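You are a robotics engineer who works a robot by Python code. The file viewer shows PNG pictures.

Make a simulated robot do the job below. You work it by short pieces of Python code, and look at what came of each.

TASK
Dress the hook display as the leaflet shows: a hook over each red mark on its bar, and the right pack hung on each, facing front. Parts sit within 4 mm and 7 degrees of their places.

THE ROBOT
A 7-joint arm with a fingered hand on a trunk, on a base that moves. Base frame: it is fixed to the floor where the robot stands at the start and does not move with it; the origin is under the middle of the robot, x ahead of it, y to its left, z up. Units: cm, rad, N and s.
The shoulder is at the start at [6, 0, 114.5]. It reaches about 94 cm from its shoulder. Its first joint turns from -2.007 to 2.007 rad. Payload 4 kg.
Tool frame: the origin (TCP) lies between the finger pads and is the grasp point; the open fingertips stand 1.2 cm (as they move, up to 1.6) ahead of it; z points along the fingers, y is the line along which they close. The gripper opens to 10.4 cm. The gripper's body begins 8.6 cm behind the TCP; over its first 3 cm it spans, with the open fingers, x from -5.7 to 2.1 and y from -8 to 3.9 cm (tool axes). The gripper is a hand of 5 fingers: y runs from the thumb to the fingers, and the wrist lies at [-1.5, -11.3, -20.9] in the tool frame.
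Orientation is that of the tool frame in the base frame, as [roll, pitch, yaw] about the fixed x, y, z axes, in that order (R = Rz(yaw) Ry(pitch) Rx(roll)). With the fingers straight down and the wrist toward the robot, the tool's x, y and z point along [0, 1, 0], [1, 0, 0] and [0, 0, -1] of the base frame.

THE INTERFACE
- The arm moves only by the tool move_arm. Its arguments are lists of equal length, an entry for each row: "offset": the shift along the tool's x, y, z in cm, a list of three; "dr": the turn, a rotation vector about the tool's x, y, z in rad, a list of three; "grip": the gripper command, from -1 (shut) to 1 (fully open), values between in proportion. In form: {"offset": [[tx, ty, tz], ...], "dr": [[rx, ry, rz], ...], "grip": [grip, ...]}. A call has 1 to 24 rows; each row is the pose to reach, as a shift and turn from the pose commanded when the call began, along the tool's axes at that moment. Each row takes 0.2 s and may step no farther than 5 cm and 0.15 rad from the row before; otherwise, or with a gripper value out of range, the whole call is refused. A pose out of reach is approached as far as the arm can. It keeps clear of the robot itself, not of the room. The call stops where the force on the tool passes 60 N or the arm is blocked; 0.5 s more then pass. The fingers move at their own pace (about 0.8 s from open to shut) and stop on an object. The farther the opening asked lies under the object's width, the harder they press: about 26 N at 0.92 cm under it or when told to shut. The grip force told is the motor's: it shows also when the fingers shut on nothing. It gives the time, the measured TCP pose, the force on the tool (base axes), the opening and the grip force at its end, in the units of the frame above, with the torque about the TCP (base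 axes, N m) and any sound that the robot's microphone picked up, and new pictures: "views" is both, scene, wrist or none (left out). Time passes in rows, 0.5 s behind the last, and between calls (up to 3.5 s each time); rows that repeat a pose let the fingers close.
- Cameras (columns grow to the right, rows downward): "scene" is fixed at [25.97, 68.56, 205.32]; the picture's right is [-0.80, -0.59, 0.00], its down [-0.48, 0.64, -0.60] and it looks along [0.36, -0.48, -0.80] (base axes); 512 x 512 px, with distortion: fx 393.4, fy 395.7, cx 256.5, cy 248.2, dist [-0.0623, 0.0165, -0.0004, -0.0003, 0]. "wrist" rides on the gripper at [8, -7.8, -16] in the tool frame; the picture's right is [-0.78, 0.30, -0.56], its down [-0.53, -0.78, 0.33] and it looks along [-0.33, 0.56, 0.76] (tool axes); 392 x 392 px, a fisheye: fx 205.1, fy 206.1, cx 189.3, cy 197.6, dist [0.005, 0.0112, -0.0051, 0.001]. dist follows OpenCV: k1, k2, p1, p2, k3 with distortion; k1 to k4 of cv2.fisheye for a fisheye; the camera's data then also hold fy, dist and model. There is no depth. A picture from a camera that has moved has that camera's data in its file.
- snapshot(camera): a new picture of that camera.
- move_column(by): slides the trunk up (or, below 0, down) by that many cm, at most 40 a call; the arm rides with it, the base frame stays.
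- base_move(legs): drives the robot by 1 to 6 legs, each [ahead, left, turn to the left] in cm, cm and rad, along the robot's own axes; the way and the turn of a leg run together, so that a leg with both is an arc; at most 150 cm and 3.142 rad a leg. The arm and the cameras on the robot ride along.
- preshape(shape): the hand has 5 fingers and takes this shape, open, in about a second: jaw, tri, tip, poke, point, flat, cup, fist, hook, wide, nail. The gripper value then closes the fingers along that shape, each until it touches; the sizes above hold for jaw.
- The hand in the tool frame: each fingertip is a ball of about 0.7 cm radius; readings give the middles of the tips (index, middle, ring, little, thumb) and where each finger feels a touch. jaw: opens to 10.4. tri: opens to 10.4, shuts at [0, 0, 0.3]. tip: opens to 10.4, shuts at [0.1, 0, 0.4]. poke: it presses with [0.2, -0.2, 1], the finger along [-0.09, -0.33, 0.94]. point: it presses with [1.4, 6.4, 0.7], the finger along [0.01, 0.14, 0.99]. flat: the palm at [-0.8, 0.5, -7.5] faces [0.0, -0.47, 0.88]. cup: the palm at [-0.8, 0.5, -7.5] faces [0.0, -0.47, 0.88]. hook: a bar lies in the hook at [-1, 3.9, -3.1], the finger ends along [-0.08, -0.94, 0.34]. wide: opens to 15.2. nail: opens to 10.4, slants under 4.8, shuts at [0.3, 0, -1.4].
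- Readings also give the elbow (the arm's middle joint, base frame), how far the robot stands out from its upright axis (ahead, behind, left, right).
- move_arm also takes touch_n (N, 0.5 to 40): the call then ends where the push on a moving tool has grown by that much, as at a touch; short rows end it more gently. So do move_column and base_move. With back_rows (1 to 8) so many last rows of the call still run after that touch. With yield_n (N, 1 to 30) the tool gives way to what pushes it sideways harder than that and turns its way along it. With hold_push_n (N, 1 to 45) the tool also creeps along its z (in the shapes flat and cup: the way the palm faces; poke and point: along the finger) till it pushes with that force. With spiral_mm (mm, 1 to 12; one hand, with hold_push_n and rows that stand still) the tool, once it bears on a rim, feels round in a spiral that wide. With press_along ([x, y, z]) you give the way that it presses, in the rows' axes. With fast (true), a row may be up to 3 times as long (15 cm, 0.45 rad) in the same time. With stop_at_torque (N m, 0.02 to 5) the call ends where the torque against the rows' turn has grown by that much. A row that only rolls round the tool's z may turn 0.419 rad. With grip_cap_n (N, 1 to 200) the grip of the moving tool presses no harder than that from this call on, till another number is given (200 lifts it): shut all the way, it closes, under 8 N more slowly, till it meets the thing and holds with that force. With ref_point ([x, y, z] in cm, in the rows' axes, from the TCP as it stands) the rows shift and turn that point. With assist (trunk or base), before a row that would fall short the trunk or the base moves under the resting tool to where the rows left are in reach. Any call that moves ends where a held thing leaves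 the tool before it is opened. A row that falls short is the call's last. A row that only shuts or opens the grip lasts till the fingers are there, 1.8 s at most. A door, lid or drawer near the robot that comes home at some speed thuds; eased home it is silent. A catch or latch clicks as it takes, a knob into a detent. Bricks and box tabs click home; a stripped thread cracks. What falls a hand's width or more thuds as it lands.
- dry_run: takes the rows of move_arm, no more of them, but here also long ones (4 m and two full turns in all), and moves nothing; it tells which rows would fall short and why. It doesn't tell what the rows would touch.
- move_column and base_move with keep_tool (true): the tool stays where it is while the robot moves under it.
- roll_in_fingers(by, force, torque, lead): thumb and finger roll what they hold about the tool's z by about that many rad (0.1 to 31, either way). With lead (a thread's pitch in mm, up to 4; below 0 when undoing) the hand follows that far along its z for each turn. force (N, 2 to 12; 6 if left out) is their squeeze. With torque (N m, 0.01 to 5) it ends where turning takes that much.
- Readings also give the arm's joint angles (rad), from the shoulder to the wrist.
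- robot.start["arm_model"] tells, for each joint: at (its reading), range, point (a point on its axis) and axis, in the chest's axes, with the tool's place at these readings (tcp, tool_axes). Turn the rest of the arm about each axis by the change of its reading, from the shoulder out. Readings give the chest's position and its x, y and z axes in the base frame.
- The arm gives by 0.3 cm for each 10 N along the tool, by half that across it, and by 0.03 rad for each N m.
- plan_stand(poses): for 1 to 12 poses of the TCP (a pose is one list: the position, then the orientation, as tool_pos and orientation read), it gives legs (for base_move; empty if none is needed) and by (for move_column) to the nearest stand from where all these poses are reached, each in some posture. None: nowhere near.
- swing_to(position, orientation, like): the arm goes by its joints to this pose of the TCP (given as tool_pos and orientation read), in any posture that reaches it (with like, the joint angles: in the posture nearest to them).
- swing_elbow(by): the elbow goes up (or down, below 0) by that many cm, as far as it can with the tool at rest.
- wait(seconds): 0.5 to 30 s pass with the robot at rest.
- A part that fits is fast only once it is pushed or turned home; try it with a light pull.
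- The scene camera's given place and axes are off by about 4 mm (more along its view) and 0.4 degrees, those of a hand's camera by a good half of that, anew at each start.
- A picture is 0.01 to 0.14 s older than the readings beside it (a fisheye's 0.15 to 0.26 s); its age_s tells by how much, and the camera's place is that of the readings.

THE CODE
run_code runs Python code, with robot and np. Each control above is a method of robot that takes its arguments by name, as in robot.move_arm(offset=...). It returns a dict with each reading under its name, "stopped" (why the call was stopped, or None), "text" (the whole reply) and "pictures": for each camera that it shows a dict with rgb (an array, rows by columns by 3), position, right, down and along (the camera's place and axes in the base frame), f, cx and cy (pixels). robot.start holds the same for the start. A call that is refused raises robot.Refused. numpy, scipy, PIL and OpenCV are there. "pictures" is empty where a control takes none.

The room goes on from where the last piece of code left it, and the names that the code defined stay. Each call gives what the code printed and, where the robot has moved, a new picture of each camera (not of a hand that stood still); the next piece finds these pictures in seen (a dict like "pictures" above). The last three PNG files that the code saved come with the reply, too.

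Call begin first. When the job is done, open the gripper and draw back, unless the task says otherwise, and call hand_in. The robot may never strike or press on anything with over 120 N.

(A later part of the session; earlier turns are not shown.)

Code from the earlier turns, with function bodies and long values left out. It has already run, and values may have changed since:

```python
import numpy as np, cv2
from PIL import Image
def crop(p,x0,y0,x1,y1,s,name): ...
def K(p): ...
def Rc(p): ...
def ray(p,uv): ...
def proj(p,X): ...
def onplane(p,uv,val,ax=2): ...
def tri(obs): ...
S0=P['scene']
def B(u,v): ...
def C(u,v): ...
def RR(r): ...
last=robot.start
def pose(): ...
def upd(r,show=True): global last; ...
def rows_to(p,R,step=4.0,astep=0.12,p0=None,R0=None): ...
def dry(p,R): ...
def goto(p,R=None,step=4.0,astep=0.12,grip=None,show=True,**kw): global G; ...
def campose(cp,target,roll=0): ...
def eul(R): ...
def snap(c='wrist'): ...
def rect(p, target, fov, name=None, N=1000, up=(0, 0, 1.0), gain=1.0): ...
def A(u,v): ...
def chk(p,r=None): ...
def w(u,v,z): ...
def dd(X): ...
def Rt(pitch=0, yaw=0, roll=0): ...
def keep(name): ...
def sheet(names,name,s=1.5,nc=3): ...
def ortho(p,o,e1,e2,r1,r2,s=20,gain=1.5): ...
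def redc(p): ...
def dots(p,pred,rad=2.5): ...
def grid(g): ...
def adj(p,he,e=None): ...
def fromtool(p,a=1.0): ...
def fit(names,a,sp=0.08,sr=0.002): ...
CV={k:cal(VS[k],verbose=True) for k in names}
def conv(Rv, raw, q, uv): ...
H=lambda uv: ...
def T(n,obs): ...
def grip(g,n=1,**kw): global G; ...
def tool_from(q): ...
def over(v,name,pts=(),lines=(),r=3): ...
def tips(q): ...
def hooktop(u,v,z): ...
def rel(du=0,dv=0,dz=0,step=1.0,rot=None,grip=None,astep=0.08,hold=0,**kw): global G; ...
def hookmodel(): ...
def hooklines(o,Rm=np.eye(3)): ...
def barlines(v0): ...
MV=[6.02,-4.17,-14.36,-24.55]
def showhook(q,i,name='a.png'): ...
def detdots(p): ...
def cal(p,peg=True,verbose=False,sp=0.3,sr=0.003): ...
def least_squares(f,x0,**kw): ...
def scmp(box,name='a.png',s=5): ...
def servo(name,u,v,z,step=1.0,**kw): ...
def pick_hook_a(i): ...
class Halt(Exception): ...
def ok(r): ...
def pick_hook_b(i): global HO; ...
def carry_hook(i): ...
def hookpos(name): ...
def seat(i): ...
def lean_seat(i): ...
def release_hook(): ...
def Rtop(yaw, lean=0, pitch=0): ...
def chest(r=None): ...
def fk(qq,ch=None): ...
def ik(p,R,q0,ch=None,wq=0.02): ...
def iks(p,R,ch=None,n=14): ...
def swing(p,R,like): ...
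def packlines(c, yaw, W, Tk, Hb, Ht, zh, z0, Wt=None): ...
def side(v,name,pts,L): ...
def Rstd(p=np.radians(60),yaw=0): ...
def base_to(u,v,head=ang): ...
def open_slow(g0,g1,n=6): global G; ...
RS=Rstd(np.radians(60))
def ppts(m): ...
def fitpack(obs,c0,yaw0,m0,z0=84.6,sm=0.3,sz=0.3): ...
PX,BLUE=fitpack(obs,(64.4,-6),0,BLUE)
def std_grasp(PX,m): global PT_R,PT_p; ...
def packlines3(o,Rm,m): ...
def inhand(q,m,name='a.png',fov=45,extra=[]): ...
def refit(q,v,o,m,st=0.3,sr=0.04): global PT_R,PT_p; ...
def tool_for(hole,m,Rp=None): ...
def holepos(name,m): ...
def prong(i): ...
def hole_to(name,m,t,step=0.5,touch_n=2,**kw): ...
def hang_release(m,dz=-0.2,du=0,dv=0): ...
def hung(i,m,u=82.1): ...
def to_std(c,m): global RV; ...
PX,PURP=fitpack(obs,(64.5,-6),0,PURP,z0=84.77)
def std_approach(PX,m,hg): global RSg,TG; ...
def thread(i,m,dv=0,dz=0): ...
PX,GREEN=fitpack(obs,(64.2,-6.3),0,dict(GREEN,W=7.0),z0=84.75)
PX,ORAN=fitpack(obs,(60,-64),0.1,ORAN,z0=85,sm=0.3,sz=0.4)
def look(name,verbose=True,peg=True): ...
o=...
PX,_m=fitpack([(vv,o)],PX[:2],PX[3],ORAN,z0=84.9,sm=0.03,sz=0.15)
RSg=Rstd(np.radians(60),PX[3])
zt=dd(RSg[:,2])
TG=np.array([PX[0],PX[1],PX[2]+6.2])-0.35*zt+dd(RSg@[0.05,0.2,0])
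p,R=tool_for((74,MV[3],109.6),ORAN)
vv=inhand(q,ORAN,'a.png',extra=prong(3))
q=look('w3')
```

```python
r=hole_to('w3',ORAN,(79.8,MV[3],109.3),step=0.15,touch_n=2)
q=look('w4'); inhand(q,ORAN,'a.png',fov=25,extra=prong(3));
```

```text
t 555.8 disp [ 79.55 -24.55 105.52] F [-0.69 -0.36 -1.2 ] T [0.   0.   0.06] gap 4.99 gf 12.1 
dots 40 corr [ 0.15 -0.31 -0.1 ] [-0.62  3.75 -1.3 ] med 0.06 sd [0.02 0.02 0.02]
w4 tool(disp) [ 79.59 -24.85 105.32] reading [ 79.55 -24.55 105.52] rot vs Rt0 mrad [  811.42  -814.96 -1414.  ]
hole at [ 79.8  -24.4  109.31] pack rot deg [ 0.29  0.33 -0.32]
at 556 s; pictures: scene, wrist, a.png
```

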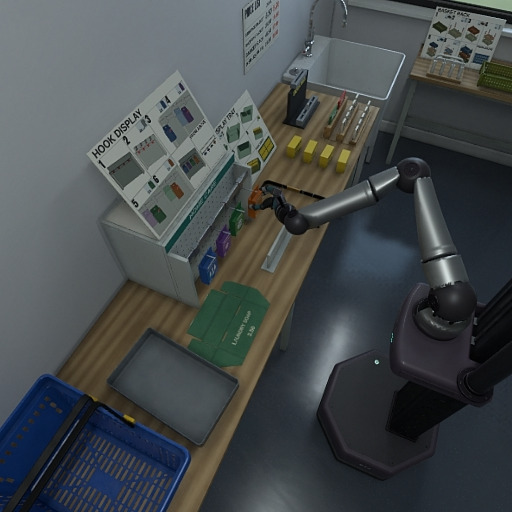

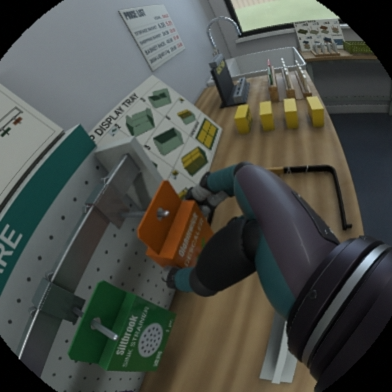

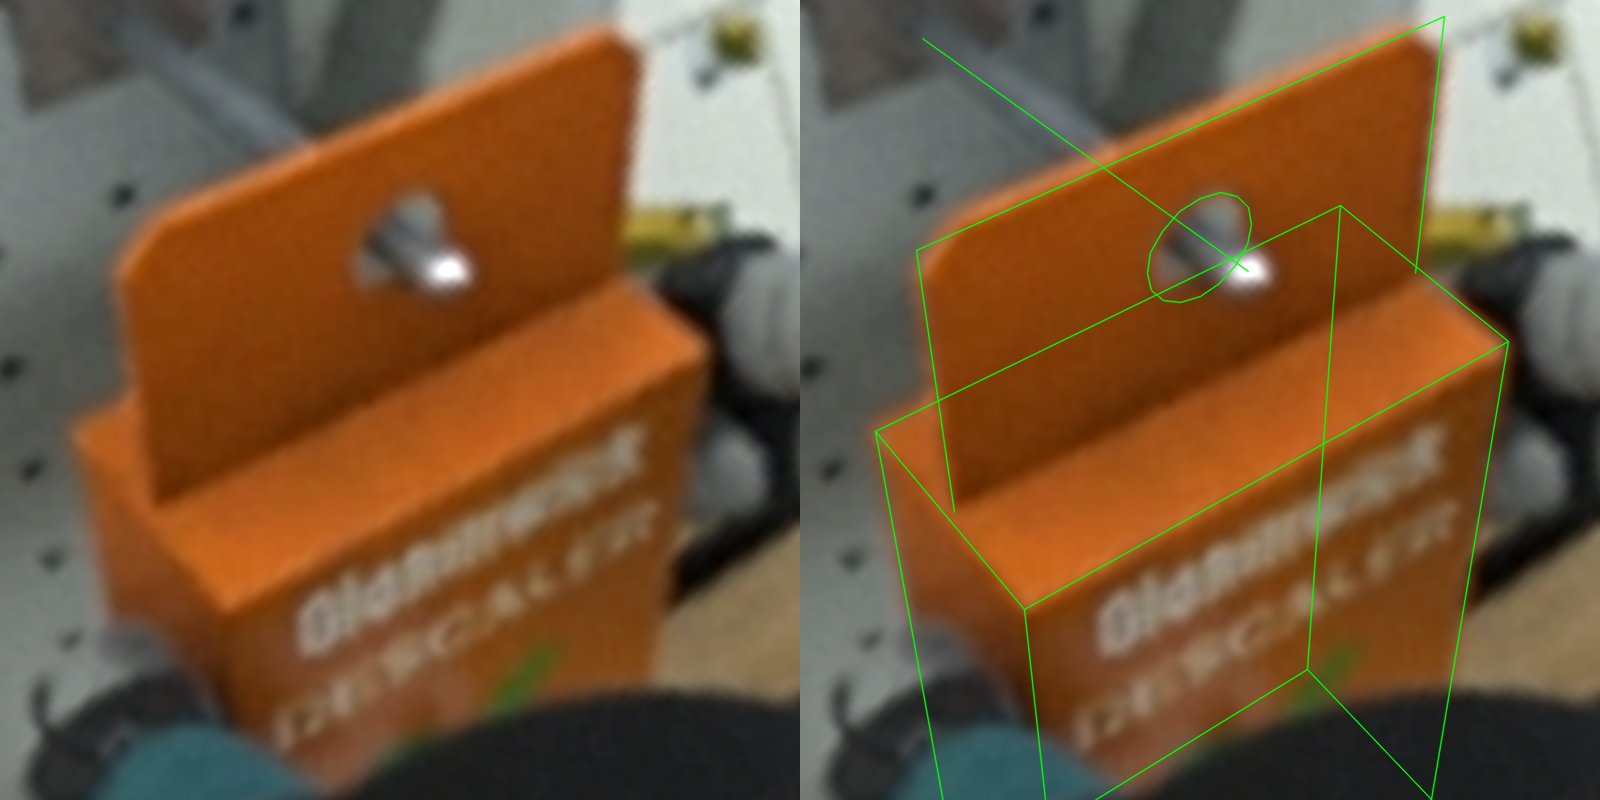

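```python
r=ok(hole_to('w4',ORAN,(82.05,MV[3],108.95),step=0.25,touch_n=2.5))
q=look('w5'); vv=inhand(q,ORAN,'a.png',fov=45,extra=prong(3)); print(last['touch'])
```

```text
t 558.2 disp [ 81.81 -24.5  104.99] F [ 0.1  -0.02 -0.9 ] T [-0.05 -0.03  0.  ] gap 4.99 gf 11.6 
dots 22 corr [ 0.13 -0.4  -0.01] [ 0.03  3.66 -2.24] med 0.05 sd [0.03 0.03 0.02]
w5 tool(disp) [ 81.81 -24.97 104.92] reading [ 81.81 -24.5  104.99] rot vs Rt0 mrad [  812.03  -816.21 -1414.69]
hole at [ 82.02 -24.52 108.91] pack rot deg [ 0.3   0.26 -0.38]
[[0.83, 2.56, 0.36], [-0.94, 2.58, 0.4], None, None, [-0.01, -3.1, 0.28]]
at 558 s; pictures: scene, wrist, a.png
```

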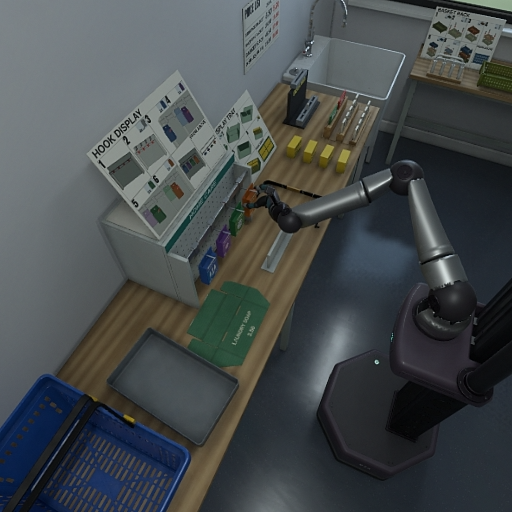

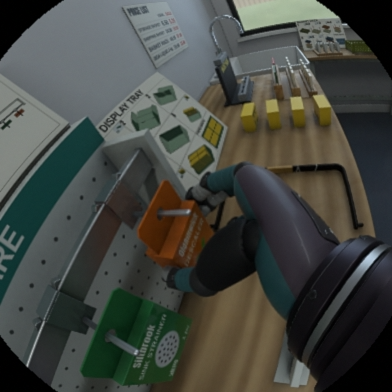

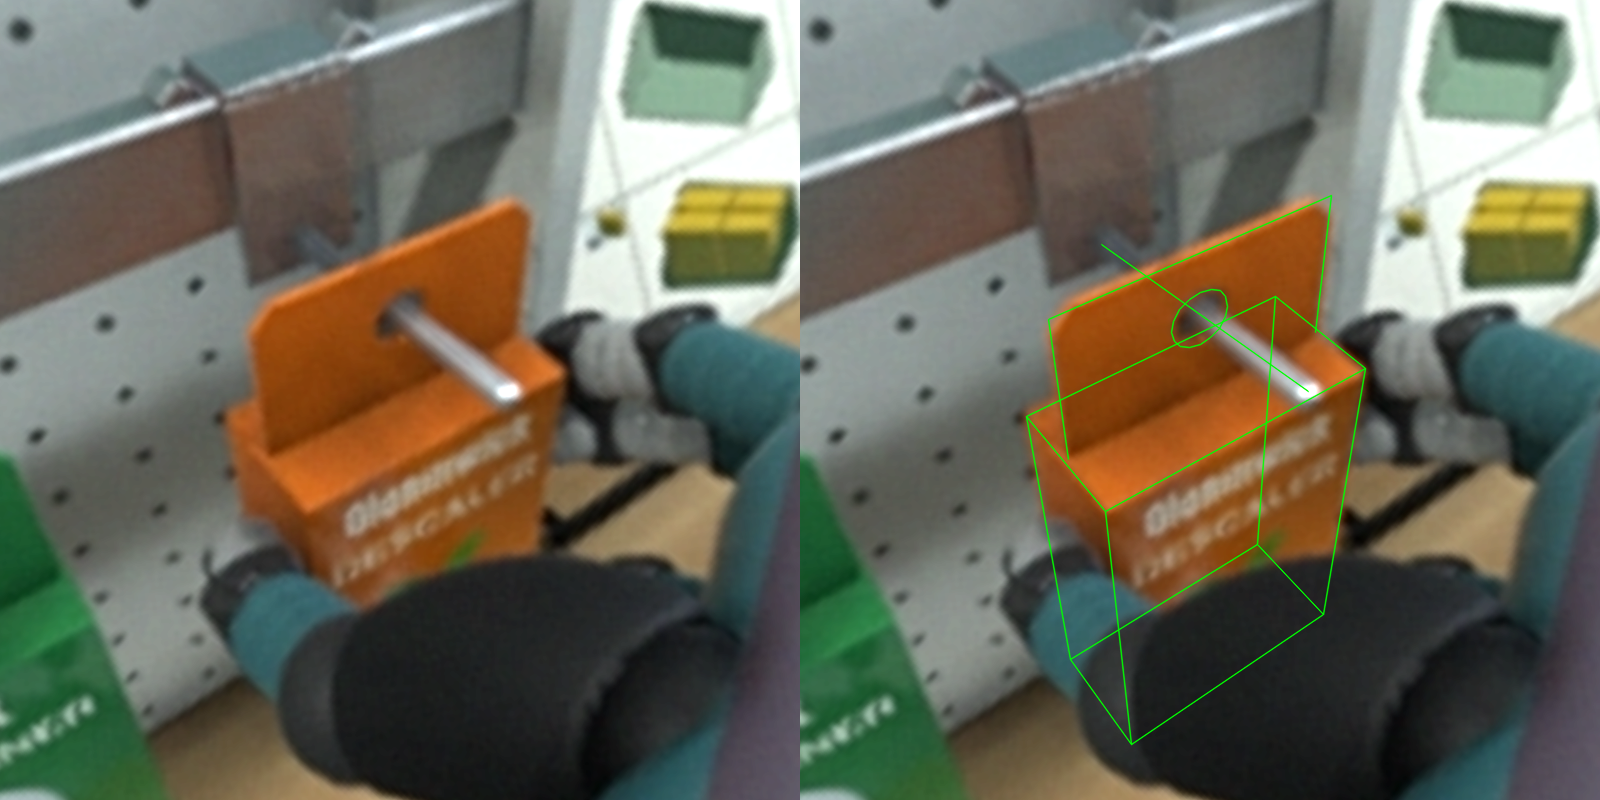

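```python
hang_release(ORAN,dz=-0.27,du=0.03,dv=0.03)
MS=[BLUE,PURP,GREEN,ORAN]
ALL=sum([hung(i,MS[i])+hooklines(np.array([85.87,MV[i],112.15])) for i in range(4)],[])
side(rect(CV['x1'],w(82,MV[3]+3,105),60,gain=1.8,N=800),'a.png',(),ALL)
ok(goto(w(62,-22,106),RS)); grip(1.0)
p,R=campose(w(48,-9,112),w(85,-32,96),-0.9); print(dd(p)); t=dry(p,R)
ok(goto(p,R)); q=look('f1'); print(last['joint angles'])
v=rect(q,w(82,-9,104),80,gain=1.7,N=1500); Image.fromarray(np.vstack([v['rgb'][400:1100],over(v,None,(),ALL)[400:1100]])).save('b.png')
```

```text
t 559.7 disp [ 81.91 -24.52 104.8 ] F [-0.76  0.77  0.6 ] T [0.01 0.02 0.  ] gap 5.23 gf 5.5 
t 561.6 pos [85.22, -6.94, 104.79] ori [3.139, -1.048, 0.212] F [-0.4, -0.1, 0.5] gap 7.53 gf 0.0  
None
t 563.1 pos [85.22, -6.93, 104.79] ori [3.139, -1.048, 0.212] F [-0.7, 0.5, 0.0] gap 7.53 gf 0.1  
dots 18 corr [ 0.22 -0.41 -0.12] [-0.24  3.36 -1.21] med 0.05 sd [0.03 0.04 0.03]
x0 tool(disp) [ 82.03 -24.87 104.62] reading [ 81.92 -24.5  104.79] rot vs Rt0 mrad [  812.28  -815.67 -1413.85]
t 566.5 disp [ 74.82 -24.49 104.83] F [0.02 0.1  0.7 ] T [ 0.   -0.04 -0.01] gap 7.53 gf 0.1 
dots 31 corr [ 0.17 -0.4  -0.09] [ 0.85  3.42 -1.22] med 0.06 sd [0.04 0.04 0.03]
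x1 tool(disp) [ 74.95 -24.98 104.67] reading [ 74.82 -24.49 104.83] rot vs Rt0 mrad [  811.6   -815.93 -1414.03]
t 567.9 pos [65.16, -8.85, 106.01] ori [3.135, -1.048, 0.215] F [-0.1, 1.0, -0.6] gap 7.53 gf 0.1  
t 568.8 pos [65.17, -8.85, 105.98] ori [3.139, -1.048, 0.212] F [0.1, -0.4, 0.4] gap 10.37 gf 0.1  
[ 61.23 -20.2  103.04]
every row is in reach
fingertips at the last pose, as now bent (base frame): [[69.3, -5.2, 105.3], [69.6, -7.0, 105.6], [61.1, -9.0, 107.7], [60.7, -10.0, 108.5], [59.1, -7.7, 99.9]]
t 572.1 pos [64.24, -6.81, 102.98] ori [2.635, 0.142, 1.651] F [0.3, -0.1, 0.8] gap 10.37 gf 0.0  
dots 56 corr [-0.04 -0.08 -0.04] [  8.39  -6.27 -13.95] med 0.04 sd [0.05 0.08 0.1 ]
f1 tool(disp) [ 61.18 -20.19 102.91] reading [ 61.42 -20.02 102.98] rot vs Rt0 mrad [-166.82 -501.08 -107.74]
[1.169, 0.661, 0.798, 2.243, -0.094, -0.675, -0.613]
at 572 s; pictures: scene, wrist, a.png, b.png
```

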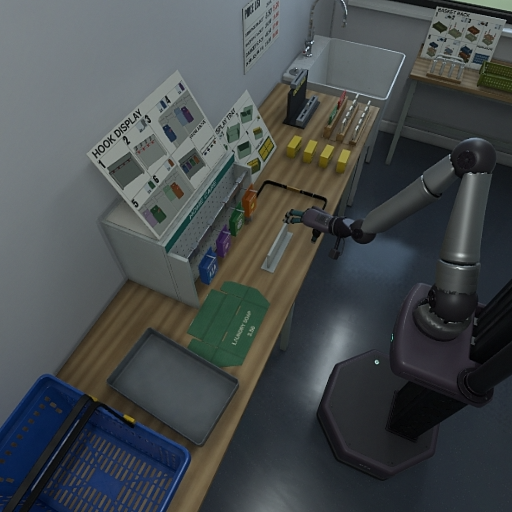

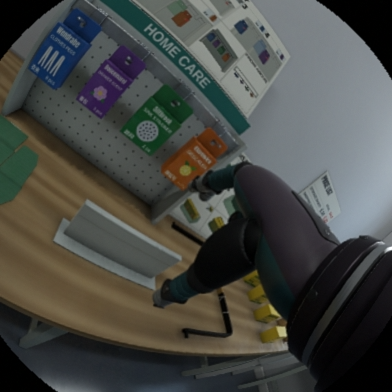

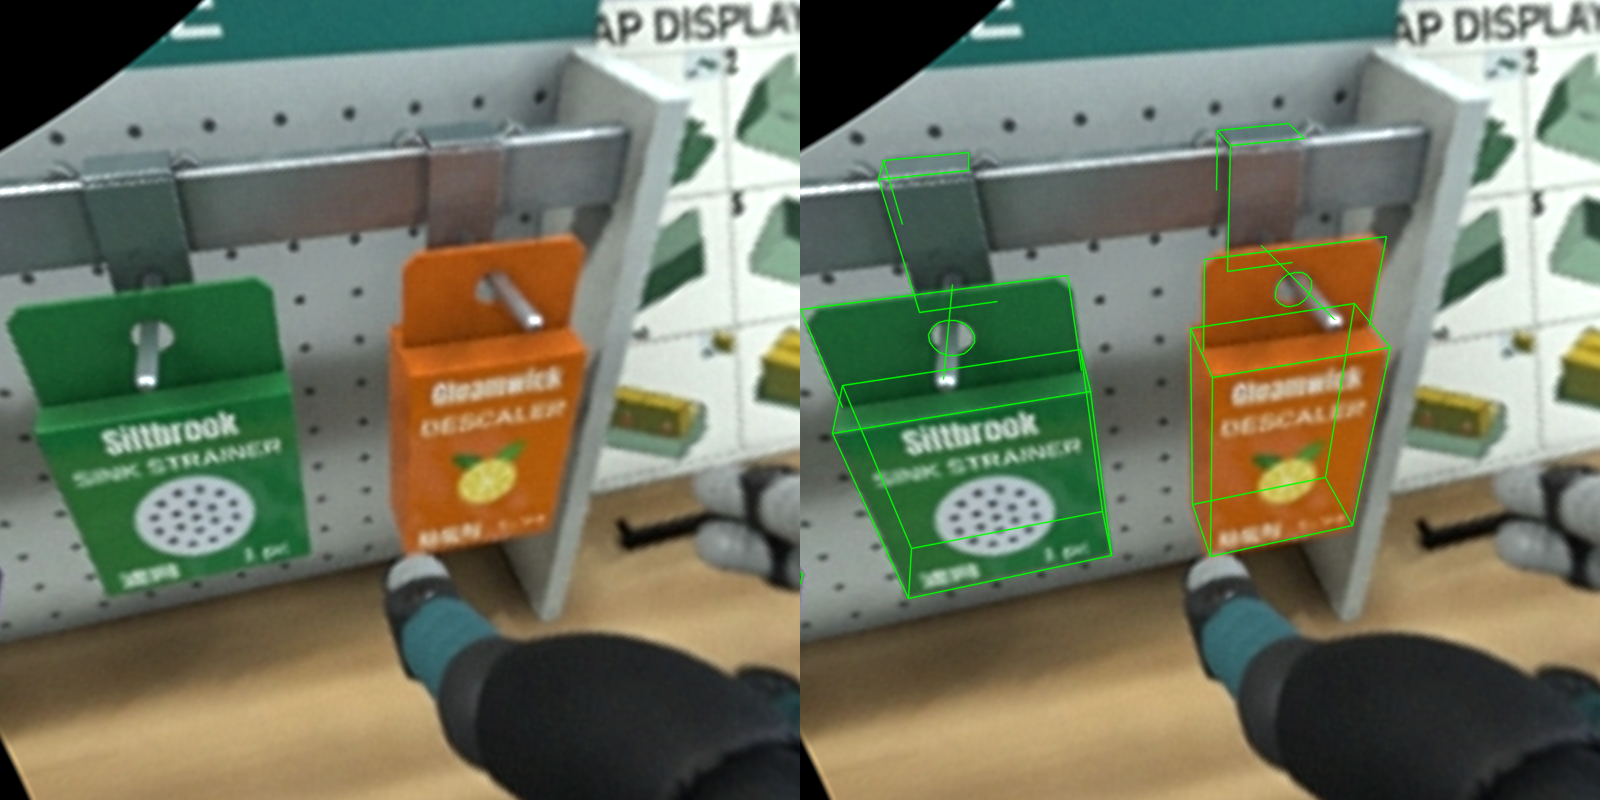

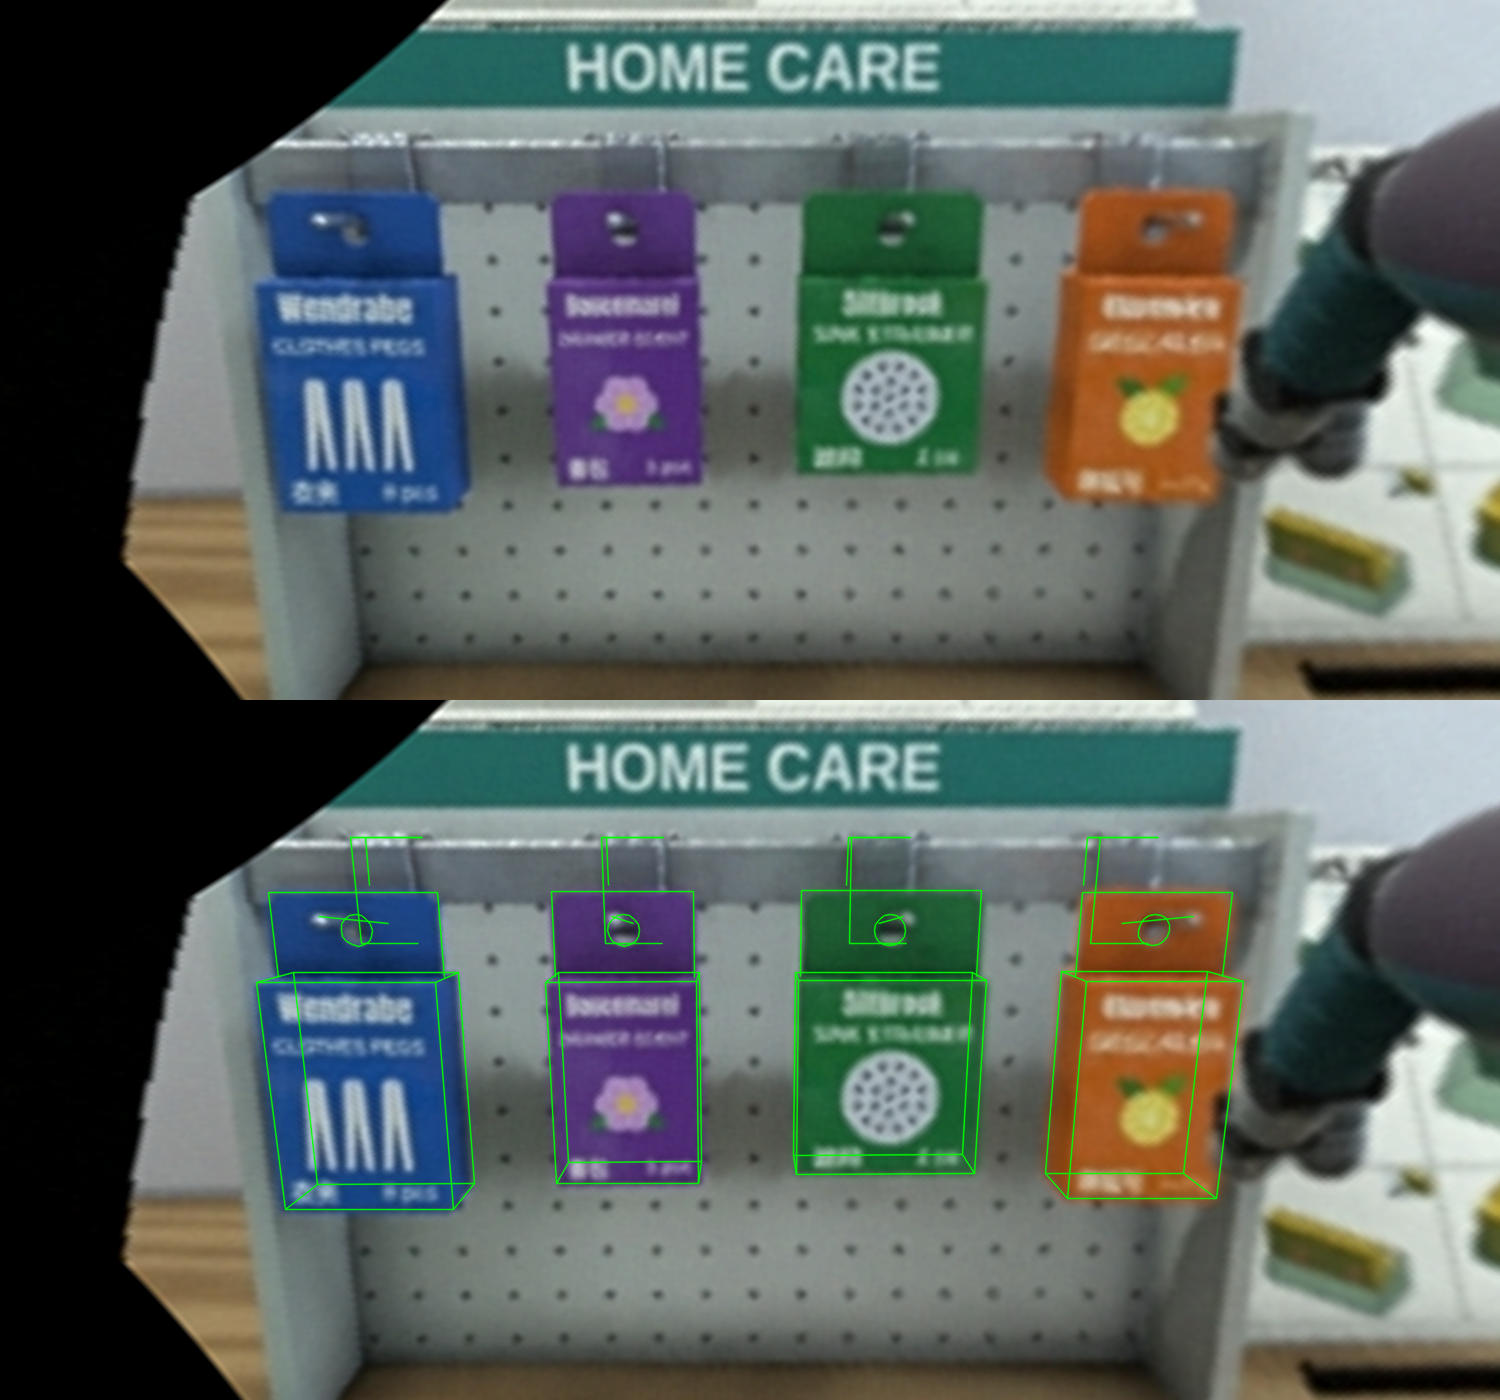

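```python
ok(goto(w(64,-16,122),Rt(0.2))); grip(0.0)
ok(goto(w(78,-14,121),Rt(0))); qa=look('f2')
ok(goto(w(78,-33,121),Rt(0))); qb=look('f3')
ok(goto(w(58,-22,124),Rt(0.1))); grip(1.0)
upd(robot.wait(seconds=3))
ims=[]
for q,c in ((qa,0.9),(qb,-19.4)):
    v=rect(q,w(82.5,c,107),50,gain=1.7,N=900); ims.append(np.vstack([v['rgb'][220:680],over(v,None,(),ALL)[220:680]]))
Image.fromarray(np.hstack(ims)).save('a.png')
b=snap('scene')['rgb']; df=np.abs(cv2.GaussianBlur(b.astype(float),(0,0),1)-cv2.GaussianBlur(S0['rgb'].astype(float),(0,0),1)).max(2)
Image.fromarray(np.hstack([b,np.repeat(np.clip(df*5,0,255).astype(np.uint8)[...,None],3,2)])).resize((1740,870)).save('b.png')
```

```text
t 573.7 pos [65.73, -2.11, 122.09] ori [2.944, 0.005, 1.78] F [-0.2, -0.8, -0.1] gap 10.37 gf 0.1  
t 576.4 pos [65.73, -2.21, 122.12] ori [2.944, 0.004, 1.78] F [0.3, 1.0, -1.0] gap 5.23 gf 0.1  
t 577.7 pos [79.03, 2.39, 120.92] ori [-3.14, 0.0, 1.78] F [0.0, -1.4, 0.1] gap 5.23 gf 0.0  
dots 66 corr [0.27 0.05 0.12] [-0.52  0.84 -2.2 ] med 0.08 sd [0.03 0.03 0.02]
f2 tool(disp) [ 77.95 -14.09 121.01] reading [ 77.8  -14.09 120.92] rot vs Rt0 mrad [-0.86  2.1  -2.83]
t 580.1 pos [83.29, -16.26, 120.92] ori [3.142, 0.0, 1.78] F [-0.7, -0.2, 0.1] gap 5.23 gf 0.1  
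dots 69 corr [ 0.25 -0.31  0.15] [-1.26  0.03 -0.06] med 0.06 sd [0.03 0.02 0.02]
f3 tool(disp) [ 78.22 -33.6  121.05] reading [ 78.09 -33.22 120.92] rot vs Rt0 mrad [-1.85  0.52  0.01]
t 582.7 pos [61.65, -9.2, 124.06] ori [3.04, 0.002, 1.781] F [0.4, 0.0, 0.1] gap 5.23 gf 0.1  
t 583.6 pos [61.65, -9.21, 124.06] ori [3.04, 0.002, 1.781] F [0.3, -0.4, 0.3] gap 10.4 gf 0.0  
t 586.6 pos [61.65, -9.21, 124.06] ori [3.04, 0.002, 1.781] F [0.7, 0.6, 0.0] gap 10.41 gf 0.0
at 587 s; pictures: scene, wrist, a.png, b.png
```

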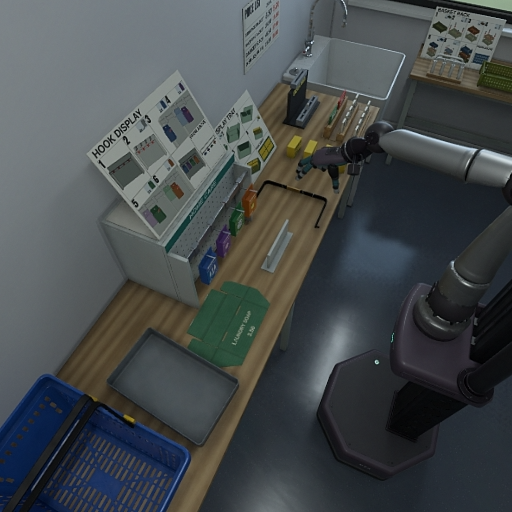

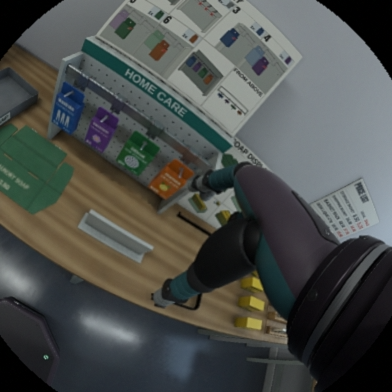

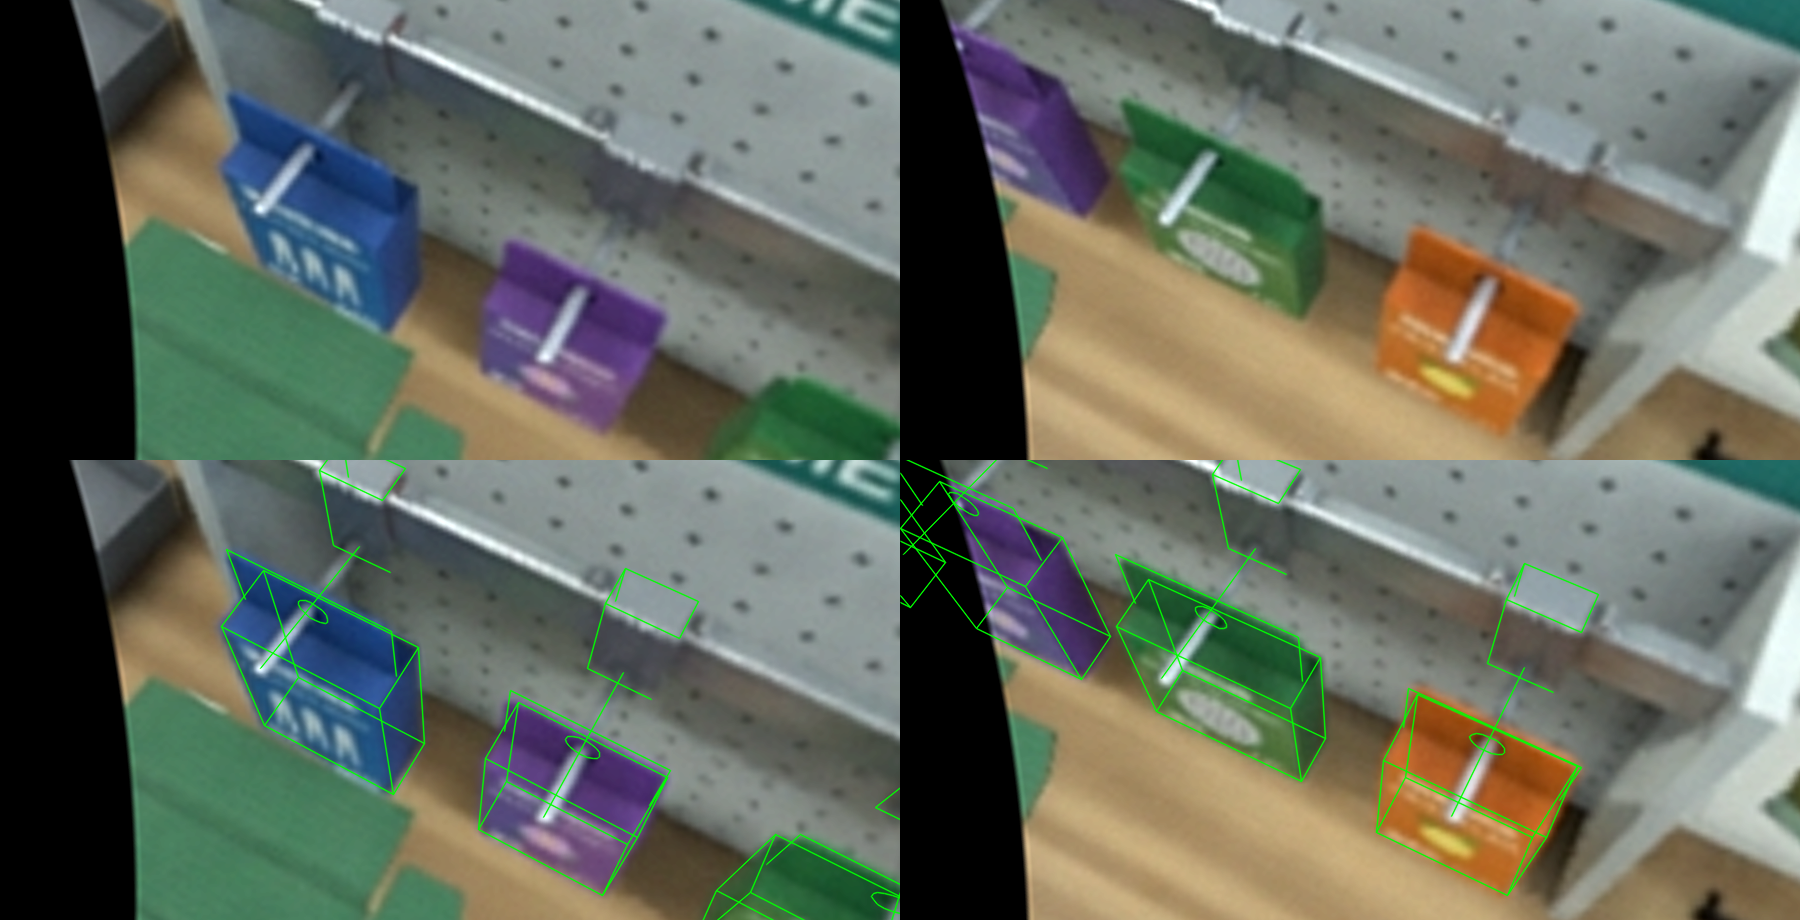

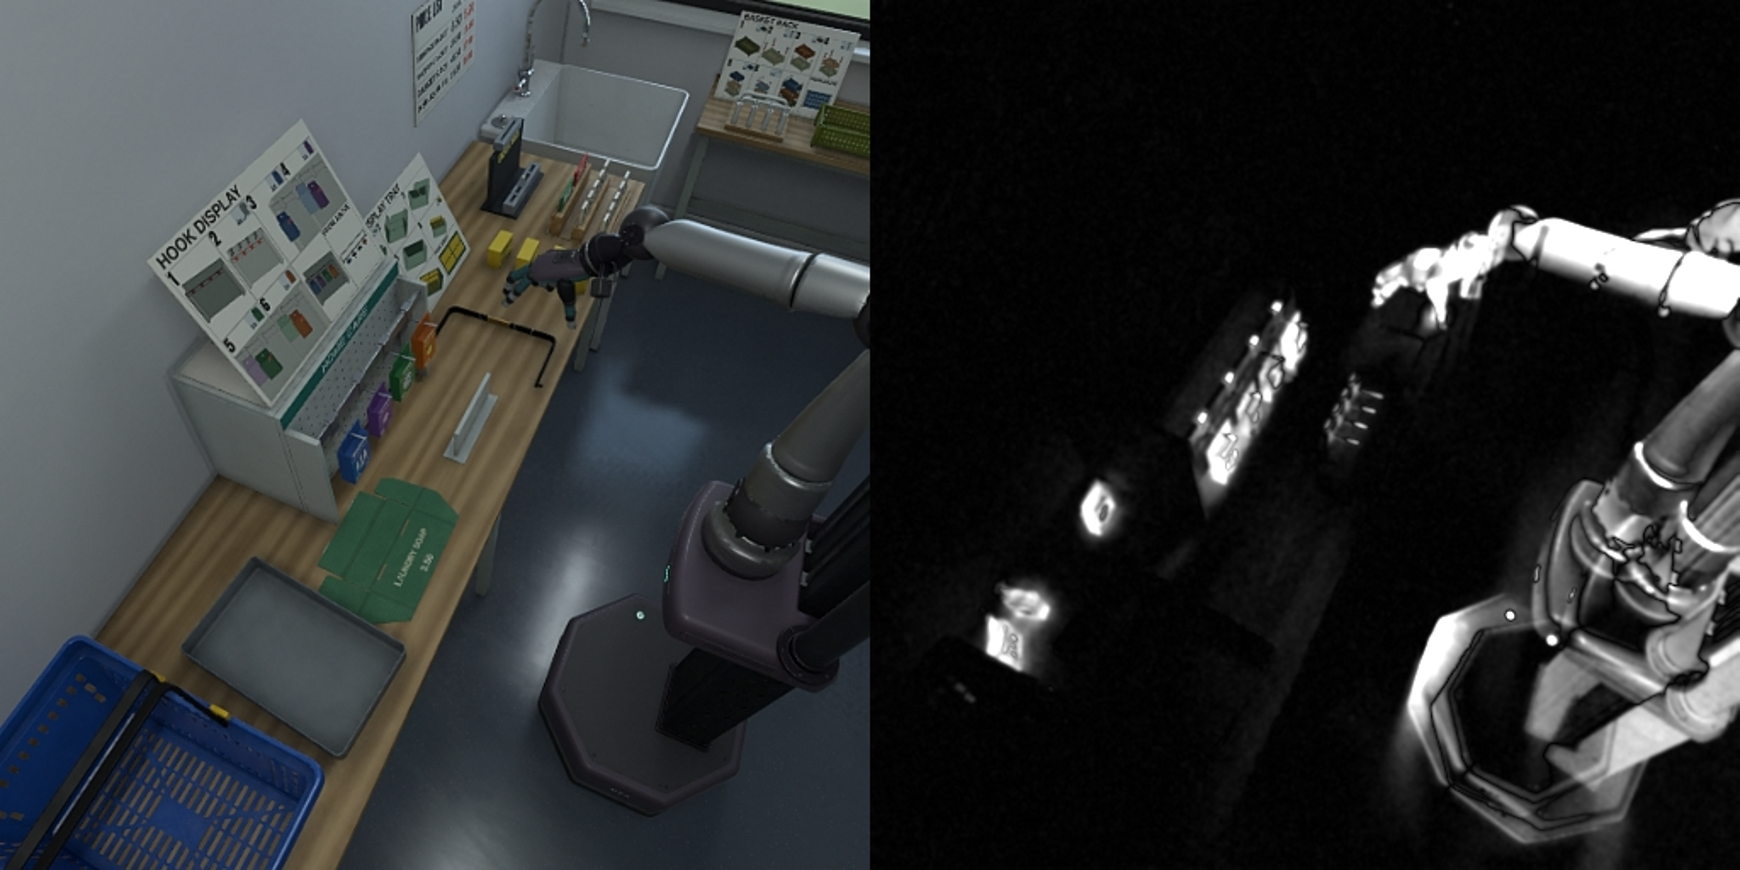

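Request:
hand_in()

```text
Handed in.
```

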